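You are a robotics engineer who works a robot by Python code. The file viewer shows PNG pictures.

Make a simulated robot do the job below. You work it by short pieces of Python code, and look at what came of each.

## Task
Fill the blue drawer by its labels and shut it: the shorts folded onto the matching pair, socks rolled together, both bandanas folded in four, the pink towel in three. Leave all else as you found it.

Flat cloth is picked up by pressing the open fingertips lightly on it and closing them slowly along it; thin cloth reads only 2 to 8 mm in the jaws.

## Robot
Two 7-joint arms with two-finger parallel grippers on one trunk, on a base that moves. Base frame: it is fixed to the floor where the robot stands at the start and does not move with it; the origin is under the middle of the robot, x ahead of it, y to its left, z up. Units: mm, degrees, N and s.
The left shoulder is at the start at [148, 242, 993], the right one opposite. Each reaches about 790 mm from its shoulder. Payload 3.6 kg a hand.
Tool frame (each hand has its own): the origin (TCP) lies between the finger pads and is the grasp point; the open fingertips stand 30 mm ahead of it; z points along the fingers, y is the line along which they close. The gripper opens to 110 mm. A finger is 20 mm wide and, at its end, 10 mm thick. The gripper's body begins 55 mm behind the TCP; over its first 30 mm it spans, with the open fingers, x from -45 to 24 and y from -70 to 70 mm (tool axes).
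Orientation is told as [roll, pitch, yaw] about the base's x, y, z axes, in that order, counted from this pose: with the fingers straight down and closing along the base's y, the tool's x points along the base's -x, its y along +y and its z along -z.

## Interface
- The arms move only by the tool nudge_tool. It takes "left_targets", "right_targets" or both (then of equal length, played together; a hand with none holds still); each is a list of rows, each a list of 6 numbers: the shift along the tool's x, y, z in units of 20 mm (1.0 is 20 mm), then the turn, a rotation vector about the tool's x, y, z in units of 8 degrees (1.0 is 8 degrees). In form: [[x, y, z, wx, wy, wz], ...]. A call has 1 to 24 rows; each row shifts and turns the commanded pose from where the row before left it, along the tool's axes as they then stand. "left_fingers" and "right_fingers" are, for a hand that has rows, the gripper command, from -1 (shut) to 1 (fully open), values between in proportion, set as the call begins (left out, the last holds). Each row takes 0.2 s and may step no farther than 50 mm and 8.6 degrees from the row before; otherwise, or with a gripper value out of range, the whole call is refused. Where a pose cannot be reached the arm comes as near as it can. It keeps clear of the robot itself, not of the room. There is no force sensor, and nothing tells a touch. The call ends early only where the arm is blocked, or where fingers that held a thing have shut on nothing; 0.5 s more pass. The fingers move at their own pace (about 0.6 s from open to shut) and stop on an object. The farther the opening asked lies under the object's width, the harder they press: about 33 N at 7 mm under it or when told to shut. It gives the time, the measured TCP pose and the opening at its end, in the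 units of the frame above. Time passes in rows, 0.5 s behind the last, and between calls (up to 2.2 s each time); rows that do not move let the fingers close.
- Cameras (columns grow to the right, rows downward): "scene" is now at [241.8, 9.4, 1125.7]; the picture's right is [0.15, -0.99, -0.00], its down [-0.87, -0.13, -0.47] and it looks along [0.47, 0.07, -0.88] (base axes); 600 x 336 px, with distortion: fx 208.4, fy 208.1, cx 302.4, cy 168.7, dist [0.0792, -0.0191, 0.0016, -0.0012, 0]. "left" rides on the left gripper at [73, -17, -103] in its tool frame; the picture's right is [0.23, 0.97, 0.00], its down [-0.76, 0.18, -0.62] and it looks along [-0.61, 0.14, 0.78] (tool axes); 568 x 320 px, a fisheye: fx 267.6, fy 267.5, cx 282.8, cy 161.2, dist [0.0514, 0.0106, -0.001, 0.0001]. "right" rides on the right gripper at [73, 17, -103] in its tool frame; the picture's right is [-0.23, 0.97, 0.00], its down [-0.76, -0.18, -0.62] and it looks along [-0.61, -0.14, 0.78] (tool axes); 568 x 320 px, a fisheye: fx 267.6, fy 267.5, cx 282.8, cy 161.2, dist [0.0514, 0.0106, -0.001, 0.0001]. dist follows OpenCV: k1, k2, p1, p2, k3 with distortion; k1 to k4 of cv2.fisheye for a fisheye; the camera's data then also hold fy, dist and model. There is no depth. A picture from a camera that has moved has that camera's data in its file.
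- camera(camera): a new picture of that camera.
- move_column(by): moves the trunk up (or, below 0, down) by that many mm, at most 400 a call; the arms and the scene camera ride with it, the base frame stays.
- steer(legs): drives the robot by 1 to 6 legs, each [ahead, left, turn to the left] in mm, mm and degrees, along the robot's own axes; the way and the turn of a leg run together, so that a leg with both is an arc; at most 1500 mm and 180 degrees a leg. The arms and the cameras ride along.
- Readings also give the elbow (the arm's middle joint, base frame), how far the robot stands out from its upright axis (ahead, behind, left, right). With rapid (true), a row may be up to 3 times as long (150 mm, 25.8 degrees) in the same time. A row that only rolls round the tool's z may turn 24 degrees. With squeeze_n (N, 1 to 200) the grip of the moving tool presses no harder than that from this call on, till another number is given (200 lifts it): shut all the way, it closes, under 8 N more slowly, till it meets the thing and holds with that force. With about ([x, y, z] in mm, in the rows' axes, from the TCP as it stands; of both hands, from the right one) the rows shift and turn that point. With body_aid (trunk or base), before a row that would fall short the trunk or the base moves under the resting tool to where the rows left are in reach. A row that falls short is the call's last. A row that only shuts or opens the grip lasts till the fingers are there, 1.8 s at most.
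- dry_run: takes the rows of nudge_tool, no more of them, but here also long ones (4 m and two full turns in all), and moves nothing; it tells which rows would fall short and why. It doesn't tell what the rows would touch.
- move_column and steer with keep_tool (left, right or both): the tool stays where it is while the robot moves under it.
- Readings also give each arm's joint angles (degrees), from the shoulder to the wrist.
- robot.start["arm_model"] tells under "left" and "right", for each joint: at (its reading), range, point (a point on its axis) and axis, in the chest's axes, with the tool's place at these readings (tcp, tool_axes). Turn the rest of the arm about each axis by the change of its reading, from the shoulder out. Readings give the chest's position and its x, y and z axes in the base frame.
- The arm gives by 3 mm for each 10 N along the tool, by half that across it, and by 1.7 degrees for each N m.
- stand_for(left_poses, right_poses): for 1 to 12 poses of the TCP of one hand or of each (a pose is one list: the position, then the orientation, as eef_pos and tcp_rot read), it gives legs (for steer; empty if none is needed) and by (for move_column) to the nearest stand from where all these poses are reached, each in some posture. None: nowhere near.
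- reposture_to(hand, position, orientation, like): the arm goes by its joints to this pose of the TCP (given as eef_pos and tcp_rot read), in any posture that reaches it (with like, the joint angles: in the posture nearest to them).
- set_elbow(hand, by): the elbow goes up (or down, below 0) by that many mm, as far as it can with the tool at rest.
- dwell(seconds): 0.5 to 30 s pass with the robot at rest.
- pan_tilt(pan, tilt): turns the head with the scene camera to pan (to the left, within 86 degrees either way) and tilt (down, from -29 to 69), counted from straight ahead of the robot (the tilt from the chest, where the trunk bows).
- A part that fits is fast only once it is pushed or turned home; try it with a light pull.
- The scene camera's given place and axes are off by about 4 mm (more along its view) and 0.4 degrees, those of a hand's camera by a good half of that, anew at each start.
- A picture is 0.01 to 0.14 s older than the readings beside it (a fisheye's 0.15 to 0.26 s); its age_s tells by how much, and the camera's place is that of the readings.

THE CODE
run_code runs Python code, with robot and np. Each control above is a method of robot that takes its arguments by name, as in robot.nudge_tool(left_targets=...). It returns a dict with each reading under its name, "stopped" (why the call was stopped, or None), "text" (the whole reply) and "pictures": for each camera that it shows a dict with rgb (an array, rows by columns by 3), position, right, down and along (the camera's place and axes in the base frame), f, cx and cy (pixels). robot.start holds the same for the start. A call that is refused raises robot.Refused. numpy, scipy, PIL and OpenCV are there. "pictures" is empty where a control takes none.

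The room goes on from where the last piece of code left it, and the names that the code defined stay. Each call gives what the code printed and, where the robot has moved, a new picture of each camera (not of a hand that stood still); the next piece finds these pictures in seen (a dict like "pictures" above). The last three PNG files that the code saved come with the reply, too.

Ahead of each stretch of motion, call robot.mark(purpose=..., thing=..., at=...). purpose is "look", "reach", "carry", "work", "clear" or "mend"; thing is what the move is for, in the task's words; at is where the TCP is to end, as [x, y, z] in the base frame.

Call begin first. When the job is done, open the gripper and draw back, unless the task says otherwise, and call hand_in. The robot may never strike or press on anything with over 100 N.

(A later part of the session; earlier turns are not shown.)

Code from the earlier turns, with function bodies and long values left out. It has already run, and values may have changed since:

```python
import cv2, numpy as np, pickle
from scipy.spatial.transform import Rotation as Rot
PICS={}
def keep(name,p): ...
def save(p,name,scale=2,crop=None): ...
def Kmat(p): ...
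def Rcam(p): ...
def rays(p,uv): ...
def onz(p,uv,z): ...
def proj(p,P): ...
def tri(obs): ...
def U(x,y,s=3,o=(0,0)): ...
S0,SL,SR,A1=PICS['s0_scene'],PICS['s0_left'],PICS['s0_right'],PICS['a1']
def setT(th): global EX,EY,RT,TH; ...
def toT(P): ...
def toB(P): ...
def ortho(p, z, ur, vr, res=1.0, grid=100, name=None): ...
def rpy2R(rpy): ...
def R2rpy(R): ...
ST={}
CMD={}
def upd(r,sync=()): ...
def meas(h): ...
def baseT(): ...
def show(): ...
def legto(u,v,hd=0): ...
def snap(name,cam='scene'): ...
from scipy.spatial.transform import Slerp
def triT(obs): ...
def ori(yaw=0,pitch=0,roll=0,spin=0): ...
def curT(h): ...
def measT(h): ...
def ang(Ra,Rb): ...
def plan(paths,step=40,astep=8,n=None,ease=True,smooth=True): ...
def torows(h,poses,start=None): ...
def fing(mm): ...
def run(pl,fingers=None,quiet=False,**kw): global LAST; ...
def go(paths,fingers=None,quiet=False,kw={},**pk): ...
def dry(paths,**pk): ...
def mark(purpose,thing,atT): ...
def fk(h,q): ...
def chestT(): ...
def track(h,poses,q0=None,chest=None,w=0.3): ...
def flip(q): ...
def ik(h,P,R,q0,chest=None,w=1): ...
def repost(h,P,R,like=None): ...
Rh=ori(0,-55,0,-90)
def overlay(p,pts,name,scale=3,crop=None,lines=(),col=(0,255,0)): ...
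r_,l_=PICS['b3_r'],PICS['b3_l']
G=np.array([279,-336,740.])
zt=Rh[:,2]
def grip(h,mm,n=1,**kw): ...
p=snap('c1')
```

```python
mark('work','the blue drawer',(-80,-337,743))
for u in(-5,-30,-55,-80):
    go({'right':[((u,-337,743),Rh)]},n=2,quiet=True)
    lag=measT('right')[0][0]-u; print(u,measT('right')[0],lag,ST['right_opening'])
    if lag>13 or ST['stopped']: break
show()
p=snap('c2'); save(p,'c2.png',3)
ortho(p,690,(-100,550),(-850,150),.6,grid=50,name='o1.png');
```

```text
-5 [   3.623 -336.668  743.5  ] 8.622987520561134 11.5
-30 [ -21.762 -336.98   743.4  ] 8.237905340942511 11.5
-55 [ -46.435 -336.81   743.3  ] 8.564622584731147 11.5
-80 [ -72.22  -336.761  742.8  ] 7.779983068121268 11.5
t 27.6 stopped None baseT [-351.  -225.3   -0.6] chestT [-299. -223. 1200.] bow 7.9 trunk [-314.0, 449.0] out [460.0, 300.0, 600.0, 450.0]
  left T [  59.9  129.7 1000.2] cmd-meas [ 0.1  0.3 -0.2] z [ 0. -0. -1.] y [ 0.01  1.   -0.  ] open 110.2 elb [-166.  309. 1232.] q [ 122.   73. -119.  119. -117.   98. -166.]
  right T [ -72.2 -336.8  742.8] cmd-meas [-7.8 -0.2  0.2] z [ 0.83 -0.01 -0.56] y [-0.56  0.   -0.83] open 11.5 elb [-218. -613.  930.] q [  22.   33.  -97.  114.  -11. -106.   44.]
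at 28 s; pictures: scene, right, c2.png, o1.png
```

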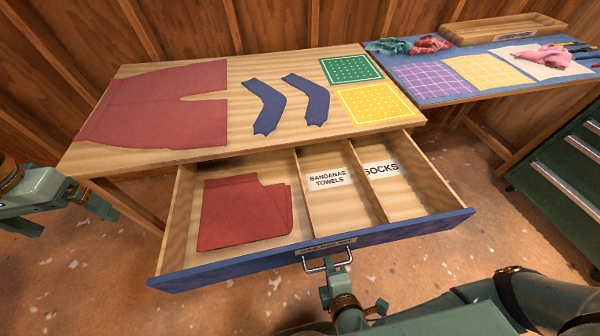

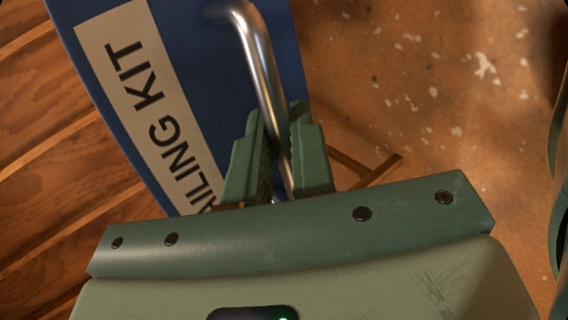

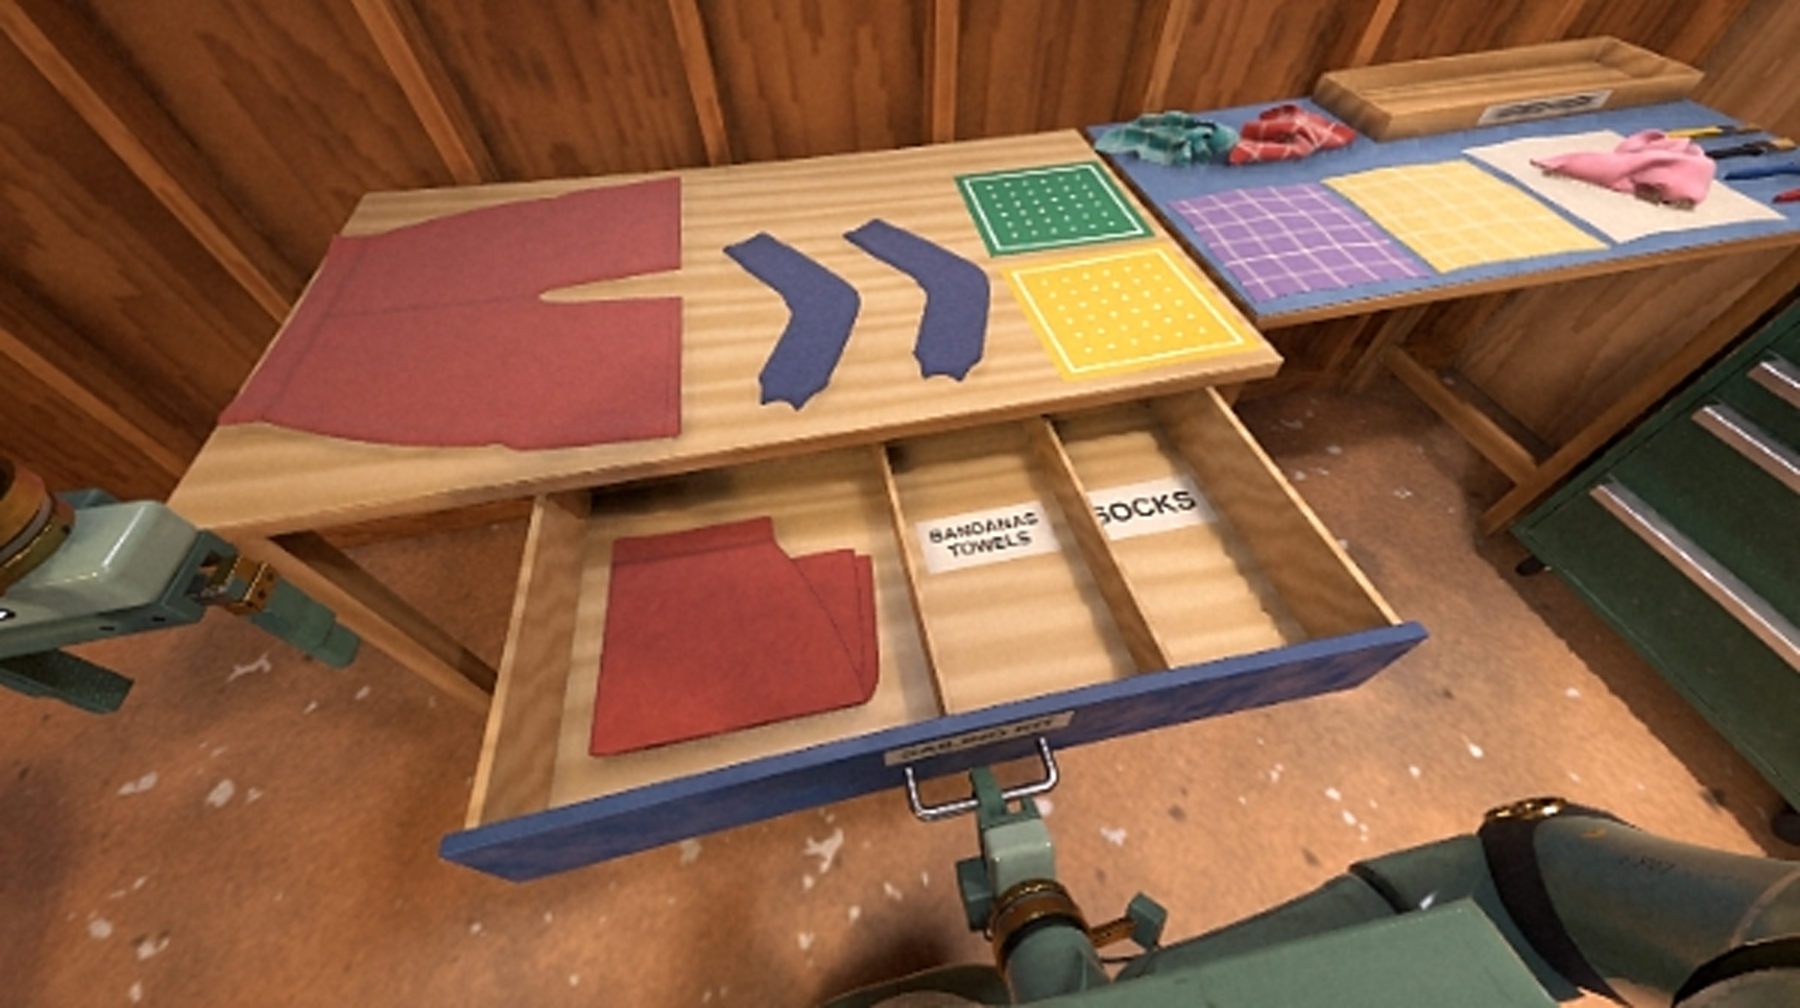

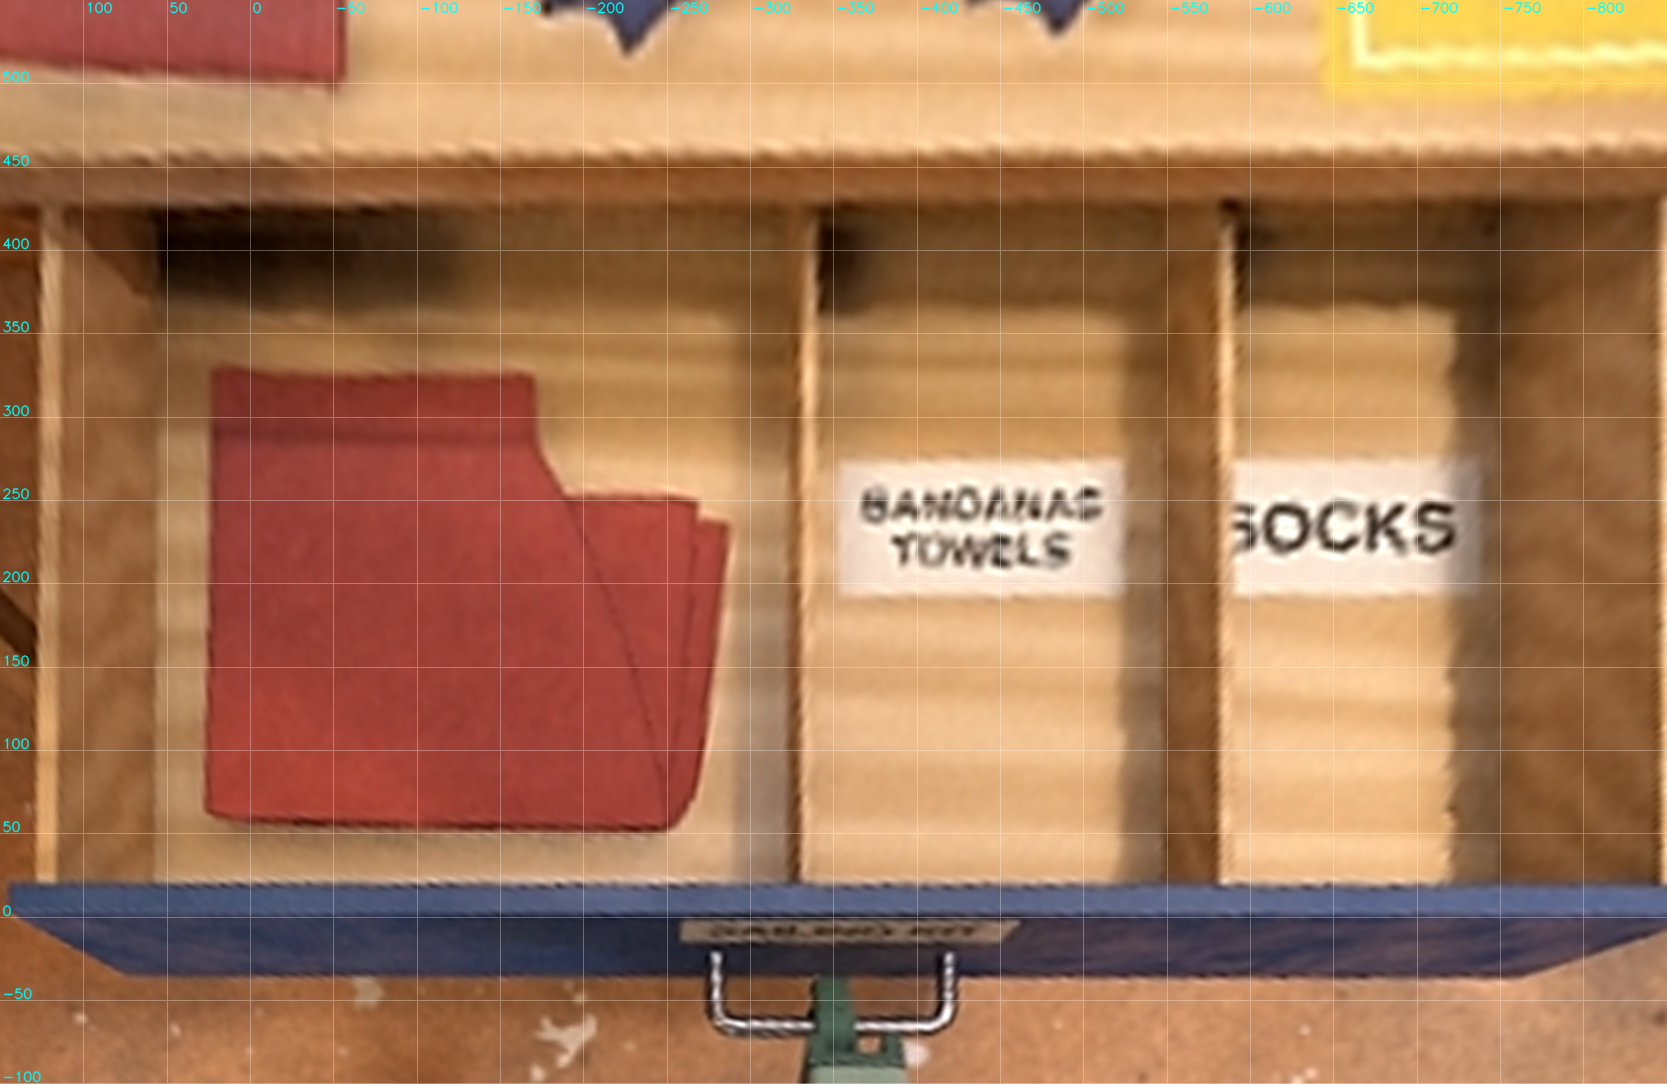

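```python
C1,C2=PICS['c1'],PICS['c2']
C1s=dict(C1); C1s['position']=np.array(C1['position'])+toB([-99.7,0,0])
for nm,a,b in [('label BL',(912,511),(932,572)),('label BR',(1031,488),(1057,549)),('label TR',(1017,446),(1038,500)),('shorts BL',(601,661),(590,755)),('shorts hemR',(855,489),(854,549)),('front top L',(472,711),(440,838)),('front top R',(1347,536),(1418,621)),('bottom L',(538,768),(515,882))]:
    print(nm,triT([(C1s,U(*a)),(C2,U(*b))]))
def oz(p,uv,z): return toT(onz(p,uv,z)).round(1)
print('wall tops',oz(C2,[U(540,497),U(477,826),U(882,447),U(942,712),U(1046,418),U(1168,668),U(1211,389),U(1396,622)],790))
print('floor lines',oz(C2,[U(586,520),U(548,808),U(1139,671),U(1058,545),U(1311,636)],680))
save(C2,'c2.png',6,crop=(180,150,320,270))
```

```text
label BL (array([ 198.6, -356.5,  683. ]), [1.8, 1.8])
label BR (array([ 185.1, -513.2,  705.6]), [0.5, 0.5])
label TR (array([ 272.4, -523.3,  693.8]), [1.8, 1.8])
shorts BL (array([ 58.7,  21.4, 699. ]), [0.5, 0.5])
shorts hemR (array([ 239.6, -276.8,  700.9]), [8.6, 8.6])
front top L (array([-16.1,  85.2, 793.3]), [0.7, 0.7])
front top R (array([ -19.1, -767.4,  802.6]), [0.2, 0.2])
bottom L (array([-28.4,  85.6, 666.7]), [1.8, 1.8])
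wall tops [[ 326.2   64.4  790. ]
 [ -12.7   63.   790. ]
 [ 321.7 -322.3  790. ]
 [  -9.6 -313.2  790. ]
 [ 326.5 -534.7  790. ]
 [ -12.9 -528.4  790. ]
 [ 330.3 -760.   790. ]
 [ -11.9 -759.5  790. ]]
floor lines [[ 377.4   63.2  680. ]
 [  25.    62.4  680. ]
 [  27.4 -552.7  680. ]
 [ 206.  -527.   680. ]
 [  28.2 -759.7  680. ]]
at 28 s; pictures: c2.png
```

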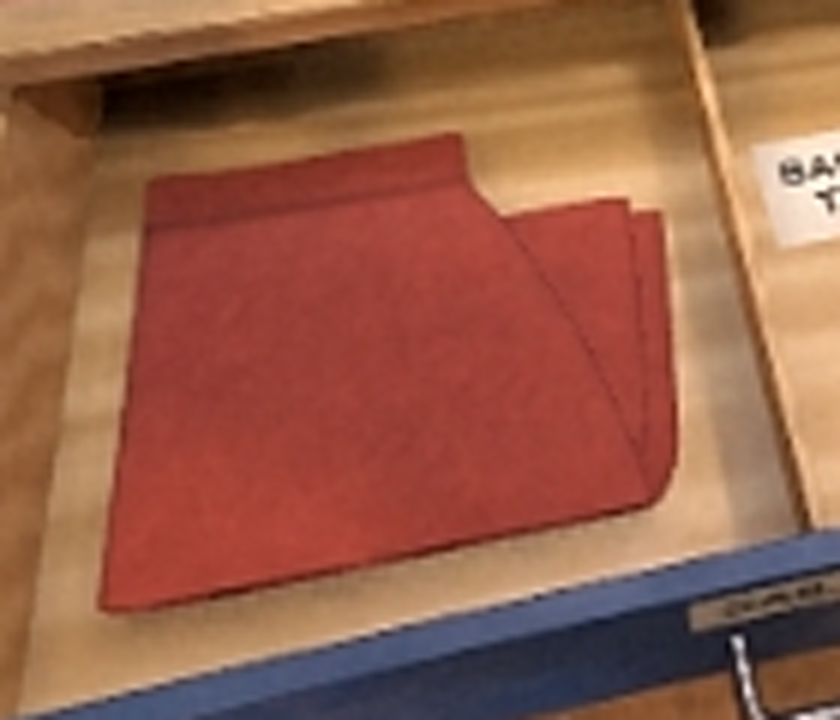

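```python
mark('work','the blue drawer',(282,-336,743))
go({'right':[((284,-336.3,743),Rh)]},step=32)
```

```text
t 30.6 stopped None baseT [-351.  -225.3   -0.6] chestT [-301. -223. 1200.] bow 7.8 trunk [-314.0, 449.0] out [660.0, 300.0, 600.0, 360.0]
  left T [  58.5  129.8 1000.6] cmd-meas [ 1.5  0.2 -0.6] z [ 0.01 -0.   -1.  ] y [ 0.01  1.   -0.  ] open 110.2 elb [-166.  309. 1232.] q [ 122.   73. -119.  119. -117.   98. -166.]
  right T [ 279.1 -335.3  740.6] cmd-meas [ 4.9 -1.   2.4] z [ 0.82  0.01 -0.58] y [-0.58  0.   -0.82] open 11.9 elb [ -43. -517. 1004.] q [ 59.  14. -94.  59.   8. -52.  21.]
at 31 s; pictures: scene, right
```

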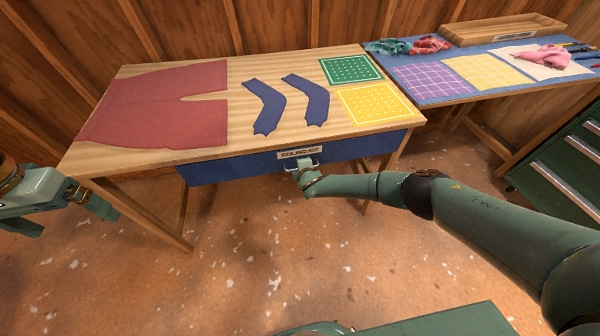

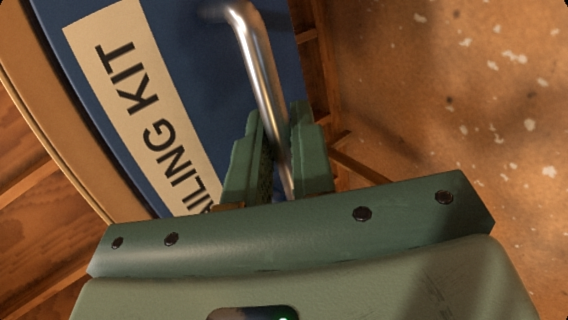

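```python
def pose6(P,R): return [float(x) for x in np.r_[toB(P),R2rpy(RT@R)]]
def endof(legs):
    u,v,h=baseT(); p=np.array([u,v]); h=np.radians(h)
    for a,l,t in legs:
        th=np.radians(t); d=np.array([a,l],float)
        if abs(th)>1e-4: d=np.array([[np.sin(th),-(1-np.cos(th))],[1-np.cos(th),np.sin(th)]])/th@d
        p=p+np.array([[np.cos(h),-np.sin(h)],[np.sin(h),np.cos(h)]])@d; h+=th
    return np.r_[p,np.degrees(h)].round(0)
def sf(L=None,Rr=None):
    kw={}
    if L: kw['left_poses']=[pose6(*a) for a in L]
    if Rr: kw['right_poses']=[pose6(*a) for a in Rr]
    r=robot.stand_for(**kw); print(r['text'][:400].replace('\n',' | '), '->', endof(r['legs']) if r.get('legs') is not None else None); return r
for pit in(0,-20,-35,-50):
    for du in (0,-100):
        print(pit,du,end=': ')
        sf([((850+du,340,860),ori(0,pit))],[((965+du,-55,860),ori(0,pit))])
```

```text
0 0: legs: [[975.0, 900.0, 0.0], [0.0, 0.0, -30.0]] | by: -200.0 -> [633. 664. -31.]
0 -100: legs: [[900.0, 900.0, 0.0], [0.0, 0.0, -30.0]] | by: -200.0 -> [558. 665. -31.]
-20 0: legs: [[900.0, 900.0, 0.0], [0.0, 0.0, -30.0]] | by: -200.0 -> [558. 665. -31.]
-20 -100: legs: [[525.0, 300.0, 0.0], [0.0, 0.0, 15.0]] | by: 0.0 -> [177.  69.  14.]
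-35 0: legs: [[1050.0, 900.0, 0.0], [0.0, 0.0, -60.0]] | by: -200.0 -> [708. 664. -61.]
-35 -100: legs: [[525.0, 300.0, 0.0], [0.0, 0.0, 15.0]] | by: 0.0 -> [177.  69.  14.]
-50 0: legs: [[825.0, 900.0, 0.0], [0.0, 0.0, -30.0]] | by: -200.0 -> [483. 666. -31.]
-50 -100: legs: [[450.0, 300.0, 0.0], [0.0, 0.0, 15.0]] | by: -100.0 -> [102.  70.  14.]
at 31 s; pictures: scene
```

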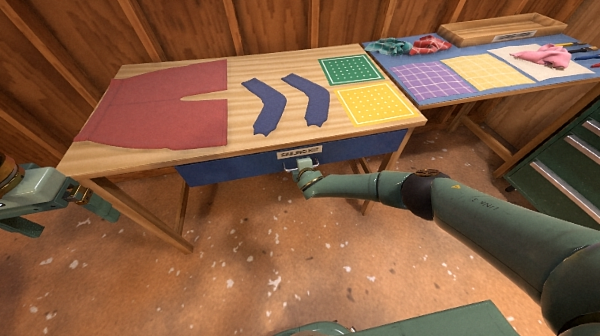

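```python
save(C2,'c2.png',6,crop=(60,45,240,165))
for nm,a,b in [('near hem',(897,571),(679,435)),('inner near hem',(819,206),(681,297)),('inner far hem',(805,143),(681,268)),('crotch',(535,206),(539,296)),('far waist',(119,67),(332,236)),('yel',(1457,130),(1000,270)),('green',(1424,105),(995,257))]:
    print(nm,triT([(S0,U(*a)),(C2,U(*b))]), oz(S0,[U(*a)],832), oz(C2,[U(*b)],832))
print(oz(C2,[U(218,424),U(681,177),U(166,504),U(365,193),U(1283,359),U(1076,129)],831))
def chest_at(u,v,hd,z):
    b=np.radians(max(0,21.1-(z-1000)*0.0665)); Rz=Rot.from_euler('z',hd,degrees=True).as_matrix()
    return np.array([u,v,0.])+Rz@np.array([375*np.sin(b),0,z]), Rz@Rot.from_euler('y',b).as_matrix()
def interp(w,n=6):
    out=[]
    for (p,R),(q,S) in zip(w[:-1],w[1:]):
        sl=Slerp([0,1],Rot.from_matrix([R,S]))
        for t in np.linspace(0,1,n+1)[1:]: out.append((np.array(p)*(1-t)+np.array(q)*t,sl(t).as_matrix()))
    return out
QB=np.array([80,40,-95,105,80,-90,20.])
def sim(h,w,chest,q0=QB,n=6,verbose=True):
    q=ik(h,*w[0],q0,chest)[0]; o=track(h,[ (np.array(w[0][0],float),w[0][1])]+interp(w,n),q,chest,w=1)
    if verbose:
        for a in o[::n]: print('   ',h,a[0].round(0),'err',round(a[1],1),round(a[2],1),'elb',a[3][3].round(0))
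    return o
RR=ori(spin=-90); RL=ori(spin=90)
ch=chest_at(-140,220,0,1200)
sim('right',[((370,-80,960),RR),((370,-80,860),RR),((160,-110,900),RR),((300,-110,1090),RR),((450,-110,1130),RR)],ch)
sim('left',[((485,365,960),RL),((485,365,860),RL),((275,335,900),RL),((360,335,1010),RL),((450,335,1030),RL)],ch)
ch=chest_at(130,90,0,1200)
sim('right',[((450,-110,1130),RR),((630,-110,1060),RR),((755,-110,875),RR)],ch)
sim('left',[((450,335,1030),RL),((570,335,980),RL),((640,335,875),RL)],ch);
```

```text
near hem (array([349.2, -94.5, 831.5]), [0.5, 0.5]) [[348.8 -94.  832. ]] [[349.1 -95.  832. ]]
inner near hem (array([647.9, -95. , 817.1]), [2.0, 2.0]) [[630.9 -94.9 832. ]] [[620.6 -98.8 832. ]]
inner far hem (array([722.3, -95.4, 817.3]), [1.7, 1.7]) [[701.7 -94.8 832. ]] [[693.3 -99.5 832. ]]
crotch (array([723.5, 114.3, 792.1]), [3.1, 3.1]) [[664.3  94.5 832. ]] [[657.2  85.9 832. ]]
far waist (array([812.4, 353.2, 858.8]), [2.3, 2.3]) [[876.9 399.2 832. ]] [[862.8 383.8 832. ]]
yel (array([ 600.6, -554.9,  832. ]), [3.7, 3.7]) [[ 606.6 -560.7  832. ]] [[ 593.9 -552.5  832. ]]
green (array([ 643.2, -560.9,  826.1]), [2.7, 2.7]) [[ 639.5 -555.3  832. ]] [[ 628.5 -555.5  832. ]]
[[ 467.4  382.   831. ]
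 [ 975.  -102.3  831. ]
 [ 353.8  383.1  831. ]
 [ 994.   374.9  831. ]
 [ 322.  -833.5  831. ]
 [1013.  -832.4  831. ]]
    right [  88.   53.  -86.   96.  118. -106.  -14.] err 0.0 0.0 elb [ 139. -253. 1166.]
    right [ 75.  50. -83.  89. 104. -94. -21.] err 0.0 0.0 elb [ 137. -241. 1113.]
    right [ 66.  84. -83. 138.  96. -91.  -6.] err 0.0 0.0 elb [ -14. -328. 1167.]
    right [ 102.   65.  -80.  111.  143. -129.    2.] err 0.0 0.0 elb [  86. -293. 1214.]
    right [ 110.   40.  -88.   63.  141. -129.  -19.] err 0.0 0.0 elb [ 182. -198. 1254.]
    left [  87.   14.  -76.   52.  112. -113.  -17.] err 0.0 0.0 elb [ 235.  511. 1146.]
    left [  77.    9.  -74.   41.   98. -100.  -29.] err 0.0 0.0 elb [ 226.  485. 1097.]
    left [  77.   34.  -86.  112.  106. -109.   23.] err 0.0 0.0 elb [ 188.  611. 1101.]
    left [  95.   29.  -86.   95.  125. -113.   14.] err 0.0 0.0 elb [ 217.  586. 1187.]
    left [  97.   18.  -84.   66.  126. -116.   -3.] err 0.0 0.0 elb [ 236.  529. 1197.]
    right [ 129.   55.  -96.  136.  153. -111.   26.] err 0.0 0.0 elb [ 376. -389. 1302.]
    right [ 108.   41.  -95.   99.  134. -111.    3.] err 0.0 0.0 elb [ 449. -336. 1242.]
    right [ 82.  19. -84.  48. 108. -97. -31.] err 0.0 0.0 elb [ 494. -224. 1117.]
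    left [ 107.   67.  -94.  142.  130. -109.   20.] err 0.5 0.1 elb [ 349.  606. 1219.]
    left [  95.   55.  -92.  115.  120. -105.    3.] err 0.0 0.0 elb [ 403.  571. 1188.]
    left [ 80.  44. -88.  92. 105. -96. -12.] err 0.0 0.0 elb [ 432.  528. 1122.]
at 31 s; pictures: c2.png
```

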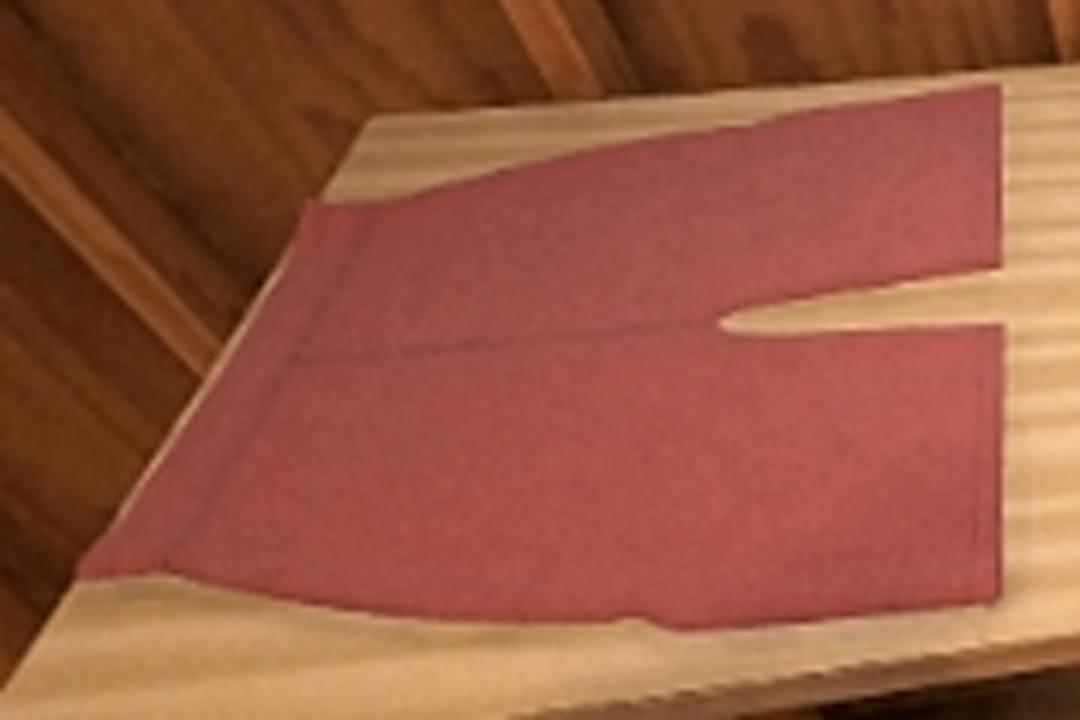

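```python
d=np.array([-120+351,240+225,0.])
PR=np.array([345,-75,985.])-d; PL=np.array([455,355,985.])-d
mark('clear','the blue drawer',PR)
p0=measT('right')[0]
run({'right':[(p0,Rh)]},{'right':50},quiet=True)
go({'right':[(p0-zt*70,Rh),((170,-420,900),ori(0,-25,0,-90)),(PR,RR)]},step=46,quiet=True)
o=ik('left',PL,RL,[88,30,-80,90,112,-113,0]); print(o[:3])
mark('reach','the shorts',PL)
repost('left',PL,RL,o[0])
```

```text
(array([  91.01 ,   20.372,  -82.971,   71.876,  119.615, -112.998,   -1.502]), np.float64(5.070157539936331e-11), np.float64(6.025084715287475e-08))
t 39.1 stopped None baseT [-351.  -225.3   -0.6] chestT [-300. -224. 1199.] bow 7.9 trunk [-314.0, 449.0] out [640.0, 300.0, 400.0, 570.0]
  left T [ 224.5 -109.9  984.2] cmd-meas [0. 0. 0.] z [ 0.  0. -1.] y [ 1. -0.  0.] open 110.2 elb [  22.   98. 1165.] q [  91.   20.  -83.   72.  120. -113.   -1.]
  right T [ 114.2 -539.2  984.4] cmd-meas [-0.2 -0.8  0.6] z [ 0. -0. -1.] y [-1.  0. -0.] open 49.7 elb [-109. -724. 1169.] q [  87.   61.  -81.  107.  122. -112.   -8.]
at 39 s; pictures: scene, right, left
```

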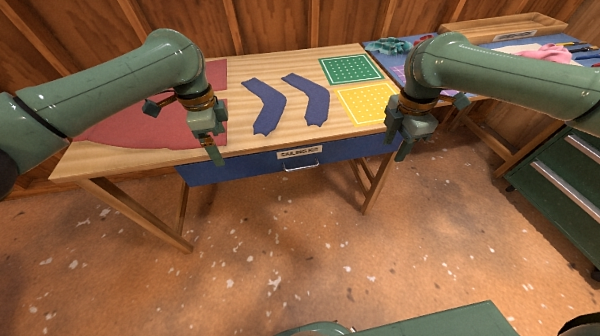

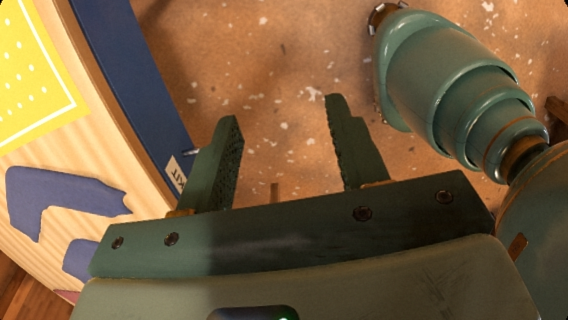

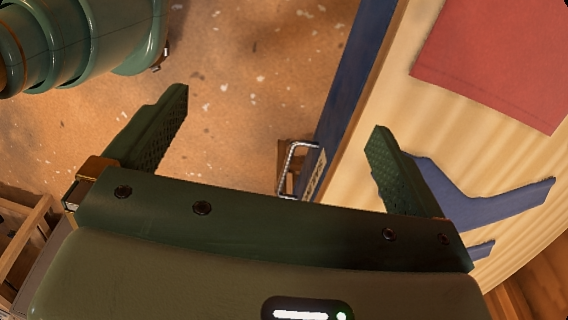

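```python
keep('d0_l',seen['left']);keep('d0_r',seen['right']);keep('d0',seen['scene'])
def drive(u,v,hd=0,keep_tool=None):
    kw={'keep_tool':keep_tool} if keep_tool else {}
    old=dict(CMD)
    r=upd(robot.steer(legs=[legto(u,v,hd)],**kw),('left','right'))
    if r['stopped']: print(r['text'][:600])
    show(); return r
mark('reach','the shorts',(455,355,985))
drive(-120,240,0)
upd(robot.pan_tilt(pan=-5,tilt=48))
p=snap('d1'); l=snap('d1_l','left'); r=snap('d1_r','right')
ortho(p,831,(250,1100),(-400,500),1.0,grid=50,name='o1.png')
ortho(l,831,(300,700),(100,500),.5,grid=50,name='o2.png')
ortho(r,831,(250,650),(-300,100),.5,grid=50,name='o3.png');
```

```text
t 43.1 stopped None baseT [-121.3  239.4   -0.3] chestT [ -69.  241. 1199.] bow 7.9 trunk [-313.0, 450.0] out [640.0, 300.0, 400.0, 570.0]
  left T [454.8 358.8 984.2] cmd-meas [0. 0. 0.] z [-0.  0. -1.] y [1.   0.01 0.  ] open 110.2 elb [ 250.  565. 1165.] q [  91.   20.  -83.   72.  120. -113.   -1.]
  right T [348.1 -71.4 984.5] cmd-meas [0. 0. 0.] z [ 0. -0. -1.] y [-1.   -0.01 -0.  ] open 49.7 elb [ 126. -258. 1169.] q [  87.   61.  -81.  107.  122. -112.   -8.]
at 44 s; pictures: scene, right, left, o1.png, o2.png, o3.png
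```

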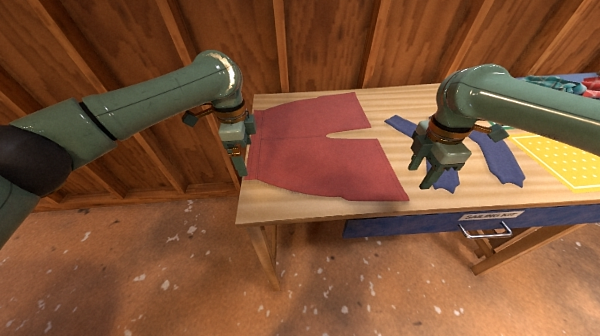

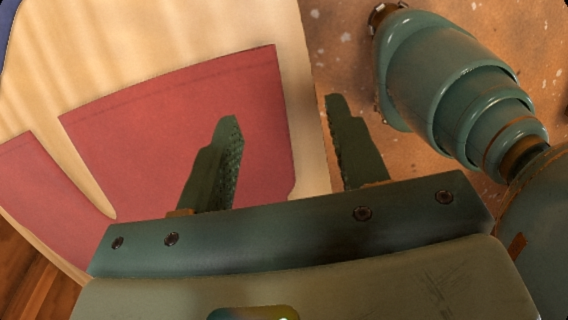

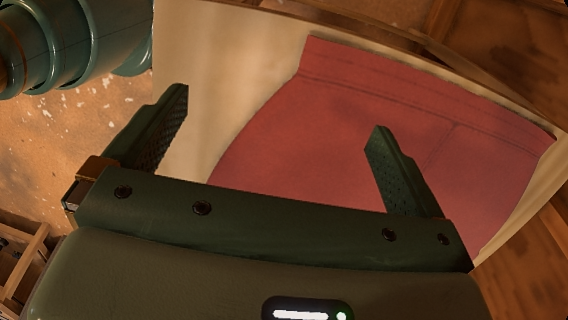

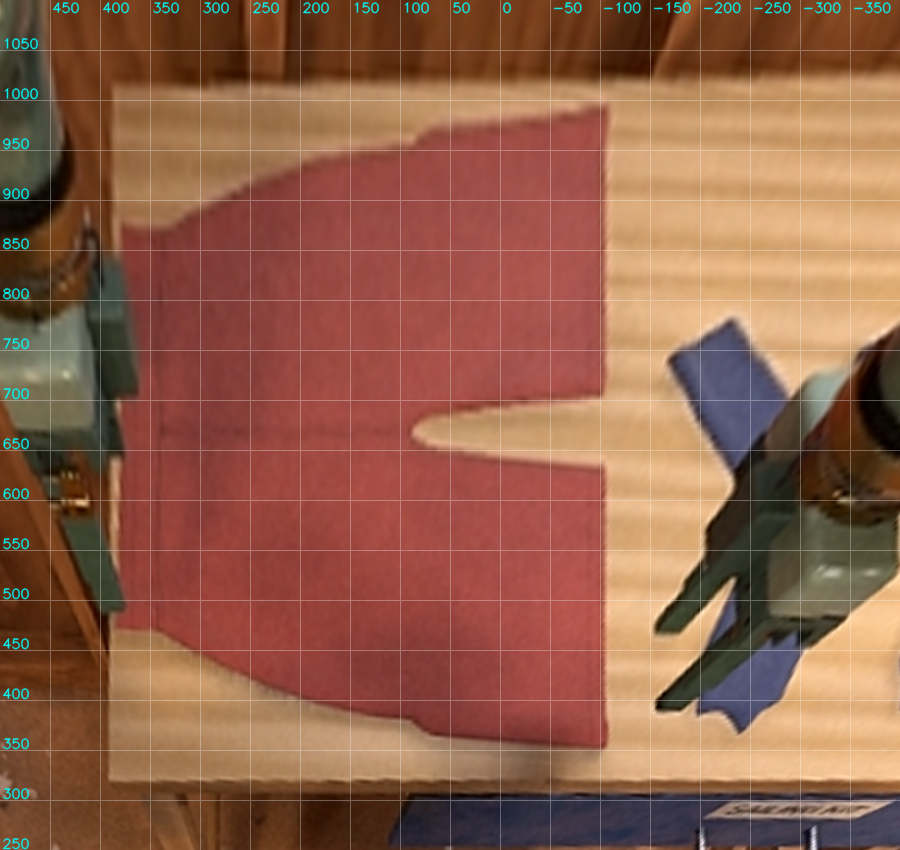

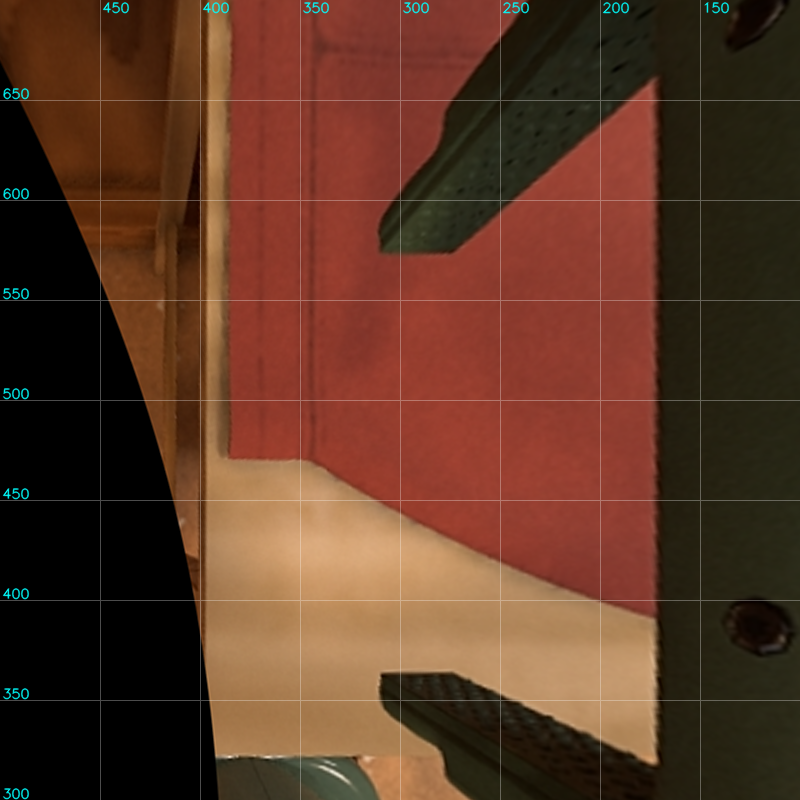

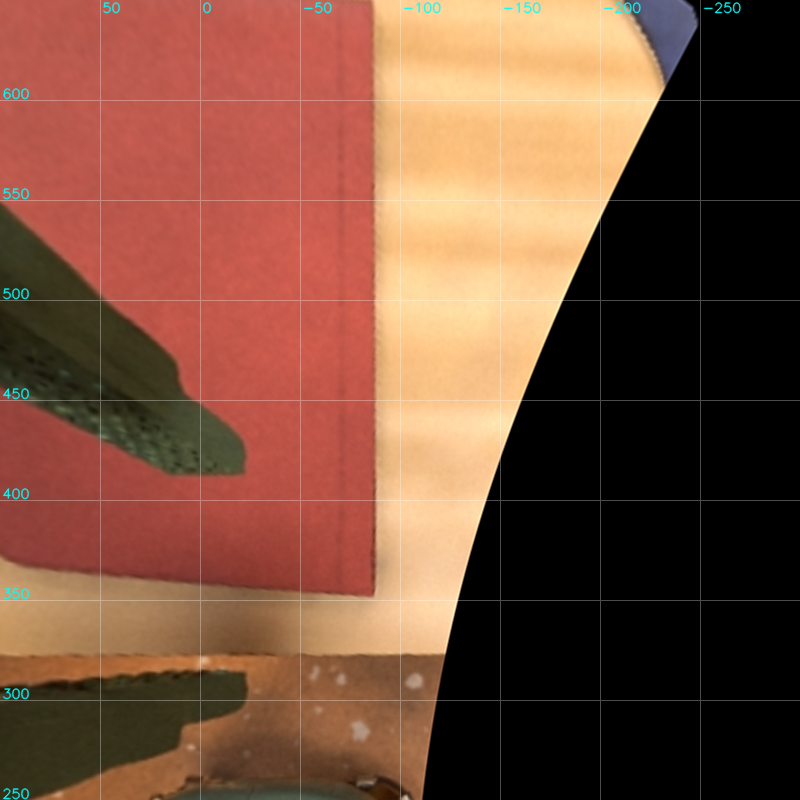

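```python
from scipy.optimize import least_squares
anch=[(350,-95),(630,-97),(700,-97),(985,-100),(665,88),(470,384),(870,384),(368,80),(600,-555),(635,-553),(345,-560),(345,-820),(607,-815),(635,-815),(895,-565),(890,-822),(322,-833),(322,392),(1012,385),(1015,-833),(370,-232),(377,-436),(745,-163),(778,-226),(742,-345),(785,-405),(470,345)]
names=['s0_scene','a1','a2','b1','b3','c2','d1','s0_left','s0_right','d0_l','d0_r','d1_l','d1_r']
def patch(p,u,v,h,z=831): 
    return cv2.GaussianBlur(ortho(p,z,(u-h,u+h),(v-h,v+h),1.0,grid=0),(0,0),1.5).astype(np.float32)
OBS=[]
for i,(u,v) in enumerate(anch):
    ref=patch(PICS['c2'],u,v,28); s=''
    for n in names:
        im=patch(PICS[n],u,v,28+26)
        m=cv2.matchTemplate(im,ref,cv2.TM_CCOEFF_NORMED); _,mx,_,(x,y)=cv2.minMaxLoc(m)
        if mx>0.93 and 0<x<52 and 0<y<52 and im[y:y+56,x:x+56].sum(2).min()>20:
            sub=lambda a,b,c:(a-c)/(2*(a-2*b+c))
            xx=x+sub(*m[y,x-1:x+2]); yy=y+sub(*m[y-1:y+2,x])
            du,dv=26-yy,26-xx
            OBS.append((i,n,proj(PICS[n],toB([u+du,v+dv,831]))[0])); s+=f' {n}({du:.0f},{dv:.0f})'
    print(i,(u,v),s)
```

```text
0 (350, -95)  s0_scene(1,3) b3(1,-2) c2(0,-0) d1(2,-8) d0_l(5,4) d1_r(5,10)
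1 (630, -97)  a1(6,4) b3(3,-1) c2(-0,0) d1(9,-5) d0_l(16,1)
2 (700, -97)  b3(4,-2) c2(0,-0) d1(11,-6)
3 (985, -100)  b3(4,-2) c2(0,-0) d1(16,-8)
4 (665, 88)  s0_scene(6,4) b3(3,-2) c2(0,-0) d1(10,1)
5 (470, 384)  b3(5,-1) c2(0,-0)
6 (870, 384)  s0_scene(10,9) b3(6,-1) c2(-0,-0)
7 (368, 80)  s0_scene(1,3) b1(5,6) b3(3,-1) c2(-0,-0) d1(4,-3) d1_r(5,13)
8 (600, -555)  s0_scene(7,-8) a1(-2,3) b1(4,-2) b3(-0,-3) c2(0,-0)
9 (635, -553)  s0_scene(8,-7) a1(-3,4) b1(4,-2) b3(-0,-3) c2(0,-0)
10 (345, -560)  a2(-1,12) b1(4,-1) b3(1,-2) c2(0,0) d1(2,-16)
11 (345, -820)  b1(8,-5) b3(-0,-2) c2(0,-0)
12 (607, -815)  a1(-6,7) b1(5,-5) b3(-1,-2) c2(-0,0)
13 (635, -815)  a1(-6,7) b1(7,-5) b3(1,-3) c2(0,0)
14 (895, -565)  a1(-4,6) b1(8,-2) b3(5,-3) c2(0,0)
15 (890, -822)  a1(-11,9) b1(3,-5) b3(-0,-4) c2(0,0)
16 (322, -833)  b3(-1,-1) c2(0,-0)
17 (322, 392)  c2(-0,0)
18 (1012, 385)  b3(8,1) c2(-0,-0)
19 (1015, -833)  a1(-12,11) b1(8,-5) b3(0,-4) c2(0,0)
20 (370, -232)  s0_scene(0,-1) a1(-0,3) b3(2,-1) c2(-0,0) d1(3,-9) s0_right(6,10)
21 (377, -436)  s0_scene(-0,-7) b1(4,-1) b3(1,-2) c2(0,0) d1(2,-15) s0_right(6,2) d0_r(17,20)
22 (745, -163)  b3(3,-2) c2(0,-0) d1(7,-8)
23 (778, -226)  b1(7,1) b3(3,-2) c2(-0,-0) d1(10,-10) d0_l(16,2)
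24 (742, -345)  a1(-2,3) b1(9,1) b3(2,-2) c2(0,-0) d0_l(5,3)
25 (785, -405)  a1(-2,3) b1(8,-1) b3(2,-3) c2(-0,-0) d0_l(5,1)
26 (470, 345)  b3(4,-1) c2(-0,0)
at 44 s; pictures: none, as the robot has not moved
```

```python
def tips(h,pose=None,op=None):
    p,R=pose or measT(h); op=ST[h+'_opening'] if op is None else op
    L=[]
    for s in(-1,1):
        L.append([p+R@np.array([x,s*(op/2+y),z]) for x,y,z in[(-10,0,0),(-10,0,30),(10,0,30),(10,0,0)]])
        L.append([p+R@np.array([x,s*(op/2+y),z]) for x,y,z in[(-10,0,30),(-10,10,30),(10,10,30),(10,0,30)]])
    return L
overlay(PICS['d1'],[],'v1.png',8,(400,130,480,200),tips('right'))
overlay(PICS['d1'],[],'v2.png',8,(200,100,280,190),tips('left'))
overlay(PICS['d1_r'],[],'v3.png',4,(170,70,420,220),tips('right'))
```

```text
at 44 s; pictures: v1.png, v2.png, v3.png
```

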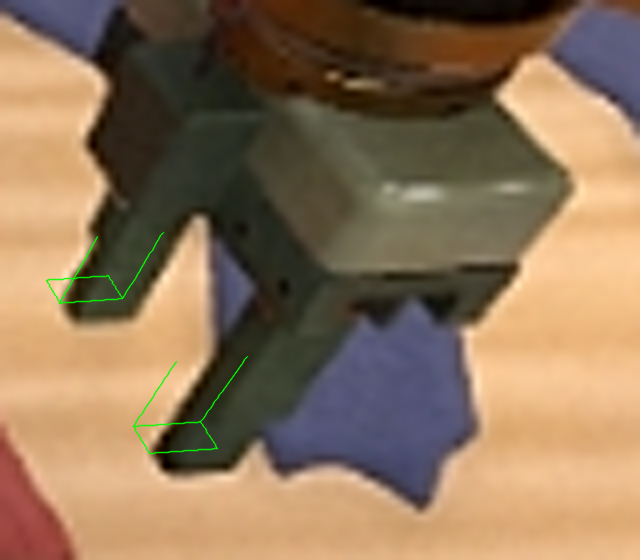

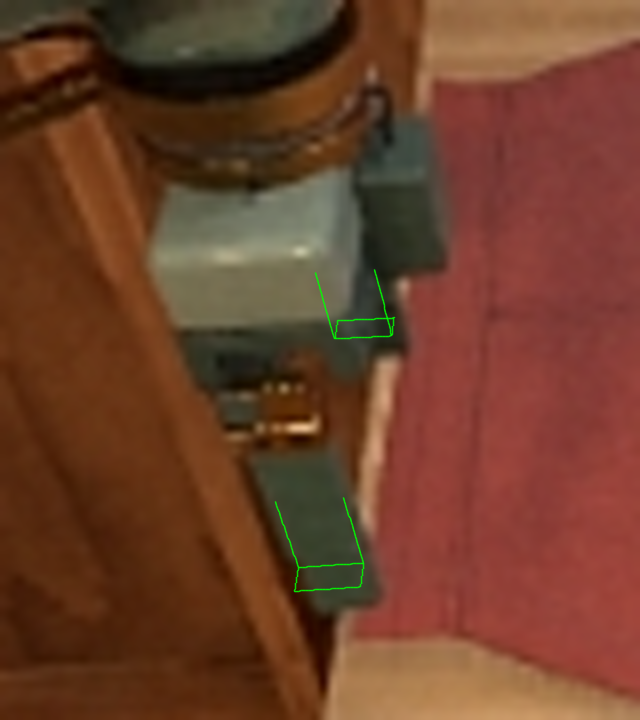

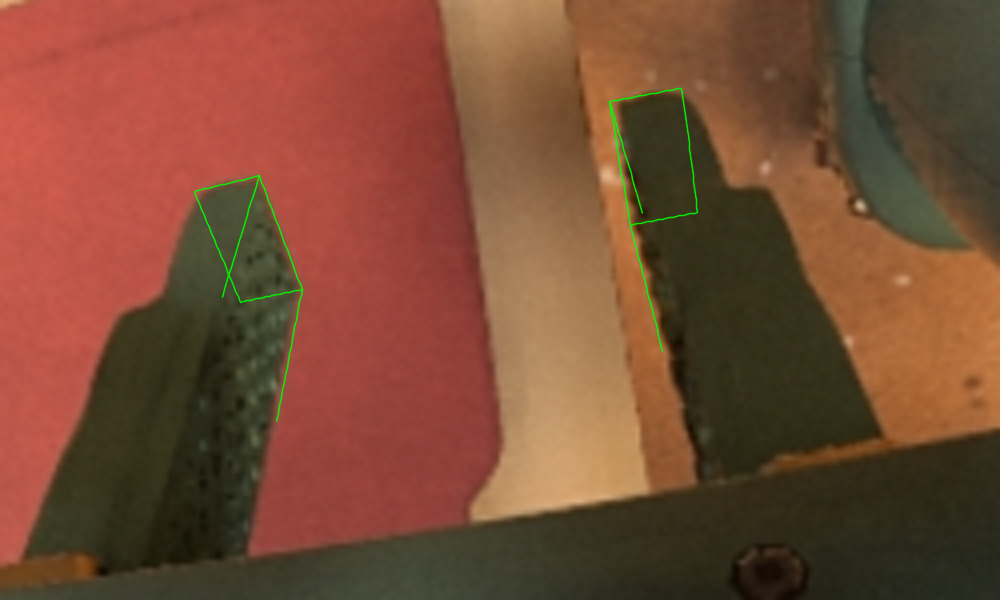

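```python
stop={'s0_scene':0,'a1':0,'a2':0,'s0_left':0,'s0_right':0,'b1':1,'b3':1,'c2':1,'d0_l':1,'d0_r':1,'d1':2,'d1_l':2,'d1_r':2}
MAN=[(5,'d1_l',proj(PICS['d1_l'],toB([470.5,385.5,831]))[0]),(5,'d1',U(355,637,8,(200,100))),(6,'d1',U(434,80,8,(200,100))),(26,'d1_l',proj(PICS['d1_l'],toB([470,344,831]))[0]),(26,'d1',U(455,635,8,(200,100)))]
def tipP(h,x,y,s): 
    p,R=measT(h); return p+R@np.array([x,s*(ST[h+'_opening']/2+y),30])
# fingertip corners seen in d1 (near-bottom edge corners)
FT=[]
for h,crop,obs in[('right',(400,130),[((72,322),(60,303)),((135,318),(122,298)),((163,472),(150,453)),((230,470),(217,449))]),('left',(200,100),[((316,611),(295,591)),((380,605),(361,586))])]:
    cand=[tipP(h,x,y,s) for x in(-10,10) for y in(0,10) for s in(-1,1)]
    uv=proj(PICS['d1'],toB(np.array(cand)))
    for real,pr in obs:
        k=np.argmin(np.linalg.norm(uv-np.array(U(*pr,8,crop)),axis=1)); FT.append((cand[k],np.array(U(*real,8,crop))))
def adj(p,x,o=None,piv=None):
    q=dict(p); R=Rcam(p); pos=np.array(p['position'],float)+R@x[:3]; R=R@Rot.from_rotvec(np.radians(x[3:6])).as_matrix()
    if o is not None:
        Rz=Rot.from_euler('z',o[2],degrees=True).as_matrix(); pos=piv+Rz@(pos-piv)+toB([o[0],o[1],0]); R=Rz@R
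    q['position']=pos; q['right'],q['down'],q['along']=R.T; return q
pivs=[toB([0,0,0]),toB([-351,-225,0]),toB([-121,239,0])]
hn=[n for n in names if PICS[n]['model']=='fisheye']
A=np.array(anch,float)
def res(x):
    sc=x[:6]; z=x[6]; od=np.r_[x[7:13].reshape(2,3),[[0,0,0]]]; hc=x[13:13+6*len(hn)].reshape(-1,6); a=A+x[13+6*len(hn):].reshape(-1,2)
    cams={n:adj(PICS[n],hc[hn.index(n)] if n in hn else sc,od[stop[n]],pivs[stop[n]]) for n in names}
    r=[(proj(cams[n],toB([*a[i],831+z]))[0]-uv)/.5 for i,n,uv in OBS+MAN]
    c=adj(PICS['d1'],sc); r+=[(proj(c,toB(P))[0]-uv)/1.2 for P,uv in FT]
    return np.r_[np.concatenate(r),sc/[3,3,5,.4,.4,.4],(od[:2]/[8,8,.4]).ravel(),(hc/[3,3,3,.3,.3,.3]).ravel(),(a-A).ravel()/50]
x0=np.zeros(13+6*len(hn)+A.size)
so=least_squares(res,x0,loss='soft_l1'); x=so.x
print('scene',x[:6],'z',831+x[6],'odo',x[7:13],'cost',so.cost,len(so.fun)); print(dict(zip(hn,x[13:13+6*len(hn)].reshape(-1,6).round(1).tolist())))
print((A+x[13+6*len(hn):].reshape(-1,2)).round(0).tolist())
```

```text
scene [-1.053 -4.553 -1.845  0.168 -0.455  0.192] z 840.8686357846815 odo [-0.036 -1.937 -0.007  0.715 -4.131  0.112] cost 36.952839667863735 340
{'s0_left': [-0.0, 0.0, 0.0, -0.0, -0.0, 0.0], 's0_right': [1.5, 1.6, 0.5, -0.0, 0.0, 0.2], 'd0_l': [0.7, 0.7, -4.1, -0.3, 0.1, -0.0], 'd0_r': [0.5, -3.4, 0.6, 0.2, 0.1, 0.1], 'd1_l': [5.6, -0.4, -0.2, 0.0, 0.1, 0.1], 'd1_r': [-0.2, -1.7, -5.6, 0.0, -0.1, 0.1]}
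[[353.0, -92.0], [637.0, -93.0], [707.0, -92.0], [994.0, -95.0], [672.0, 92.0], [475.0, 389.0], [883.0, 394.0], [372.0, 83.0], [601.0, -549.0], [636.0, -546.0], [347.0, -554.0], [348.0, -809.0], [605.0, -804.0], [634.0, -804.0], [897.0, -558.0], [886.0, -812.0], [322.0, -822.0], [327.0, 397.0], [1027.0, 397.0], [1012.0, -822.0], [372.0, -229.0], [378.0, -432.0], [749.0, -159.0], [784.0, -221.0], [744.0, -340.0], [786.0, -400.0], [475.0, 349.0]]
at 44 s; pictures: none, as the robot has not moved
```

```python
SC=x[:6].copy()
def cal(p):
    if p.get('cal') or p['model']=='fisheye': return p
    q=adj(p,SC); q['cal']=True; return q
def snap(name,cam='scene'):
    r=robot.camera(camera=cam); return keep(name,cal(r['pictures'][cam]))
ZT=840.
GR=np.array([380,-70,0.]); GL=np.array([498,366,0.])
def Z(p,z): return np.array([p[0],p[1],z],float)
mark('reach','the shorts',Z(GR,870))
go({'right':[(Z(GR,905),RR),(Z(GR,876),RR)],'left':[(Z(GL,905),RL),(Z(GL,876),RL)]},fingers={'left':40,'right':40},step=30,quiet=True)
print([ (toT(CMD[h][0]-meas(h)[0])).round(1) for h in('left','right')])
go({'right':[(Z(GR,869),RR)],'left':[(Z(GL,869),RL)]},n=2)
```

```text
[array([ 0.5, -0.8, -1.5]), array([ 0.3, -0.2, -0.4])]
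t 47.0 stopped None baseT [-121.2  239.5   -0.3] chestT [ -70.  242. 1200.] bow 7.8 trunk [-313.0, 450.0] out [670.0, 300.0, 340.0, 540.0]
  left T [496.6 365.9 872.5] cmd-meas [ 1.4  0.1 -3.5] z [ 0.  0. -1.] y [1. 0. 0.] open 40.3 elb [ 249.  509. 1107.] q [ 80.  10. -80.  46. 103. -99. -24.]
  right T [379.8 -69.8 875.8] cmd-meas [ 0.2 -0.2 -6.8] z [ 0.01 -0.   -1.  ] y [-1.    0.   -0.01] open 40.0 elb [ 144. -233. 1115.] q [ 74.  53. -80.  94. 104. -97. -20.]
at 47 s; pictures: scene, right, left
```

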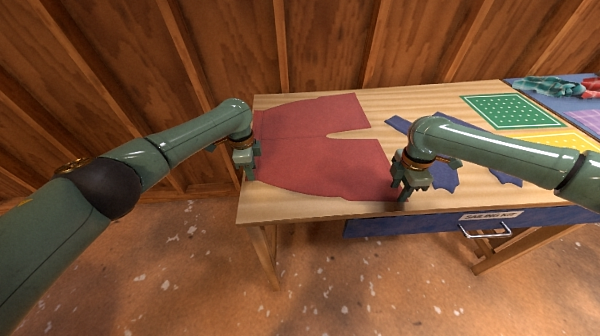

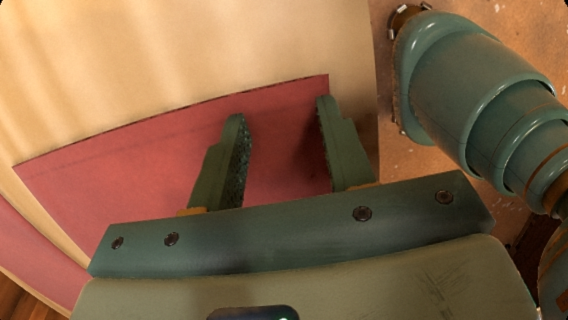

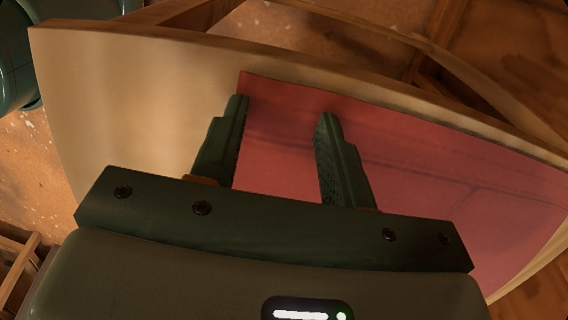

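```python
mark('work','the shorts',Z(GR,874))
r=run({'right':[(Z(GR,873.8),RR)],'left':[(Z(GL,870.3),RL)]},quiet=True)
r=grip(('left','right'),0,squeeze_n=7.5)
print(r['text'][:300])
```

```text
t 50.9 stopped None baseT [-121.2  239.5   -0.3] chestT [ -70.  241. 1199.] bow 7.8 trunk [-313.0, 450.0] out [670.0, 300.0, 340.0, 540.0]
  left T [497.  365.7 872.9] cmd-meas [ 1.   0.3 -2.6] z [ 0.01 -0.   -1.  ] y [1.   0.   0.01] open 10.4 elb [ 249.  511. 1107.] q [ 80.  11. -80.  47. 103. -99. -23.]
  right T [379.8 -69.6 876.3] cmd-meas [ 0.2 -0.4 -2.5] z [ 0.  0. -1.] y [-1. -0. -0.] open 6.5 elb [ 144. -233. 1116.] q [ 74.  53. -80.  94. 105. -98. -20.]
time: 50.9
left_eef_pos: [339.3, 515.4, 872.9]
left_tcp_rot: [0.4, -0.2, -69.5]
left_opening: 10.4
left_joint angles: [80.1, 10.6, -80.0, 47.0, 103.2, -99.3, -23.3]
left_elbow: [56.0, 566.0, 1107.1]
right_eef_pos: [380.3, 66.5, 876.3]
right_tcp_rot: [-0.1, -0.1, 110.4]
right_opening: 6.5
right_joint
at 51 s; pictures: scene, right, left
```

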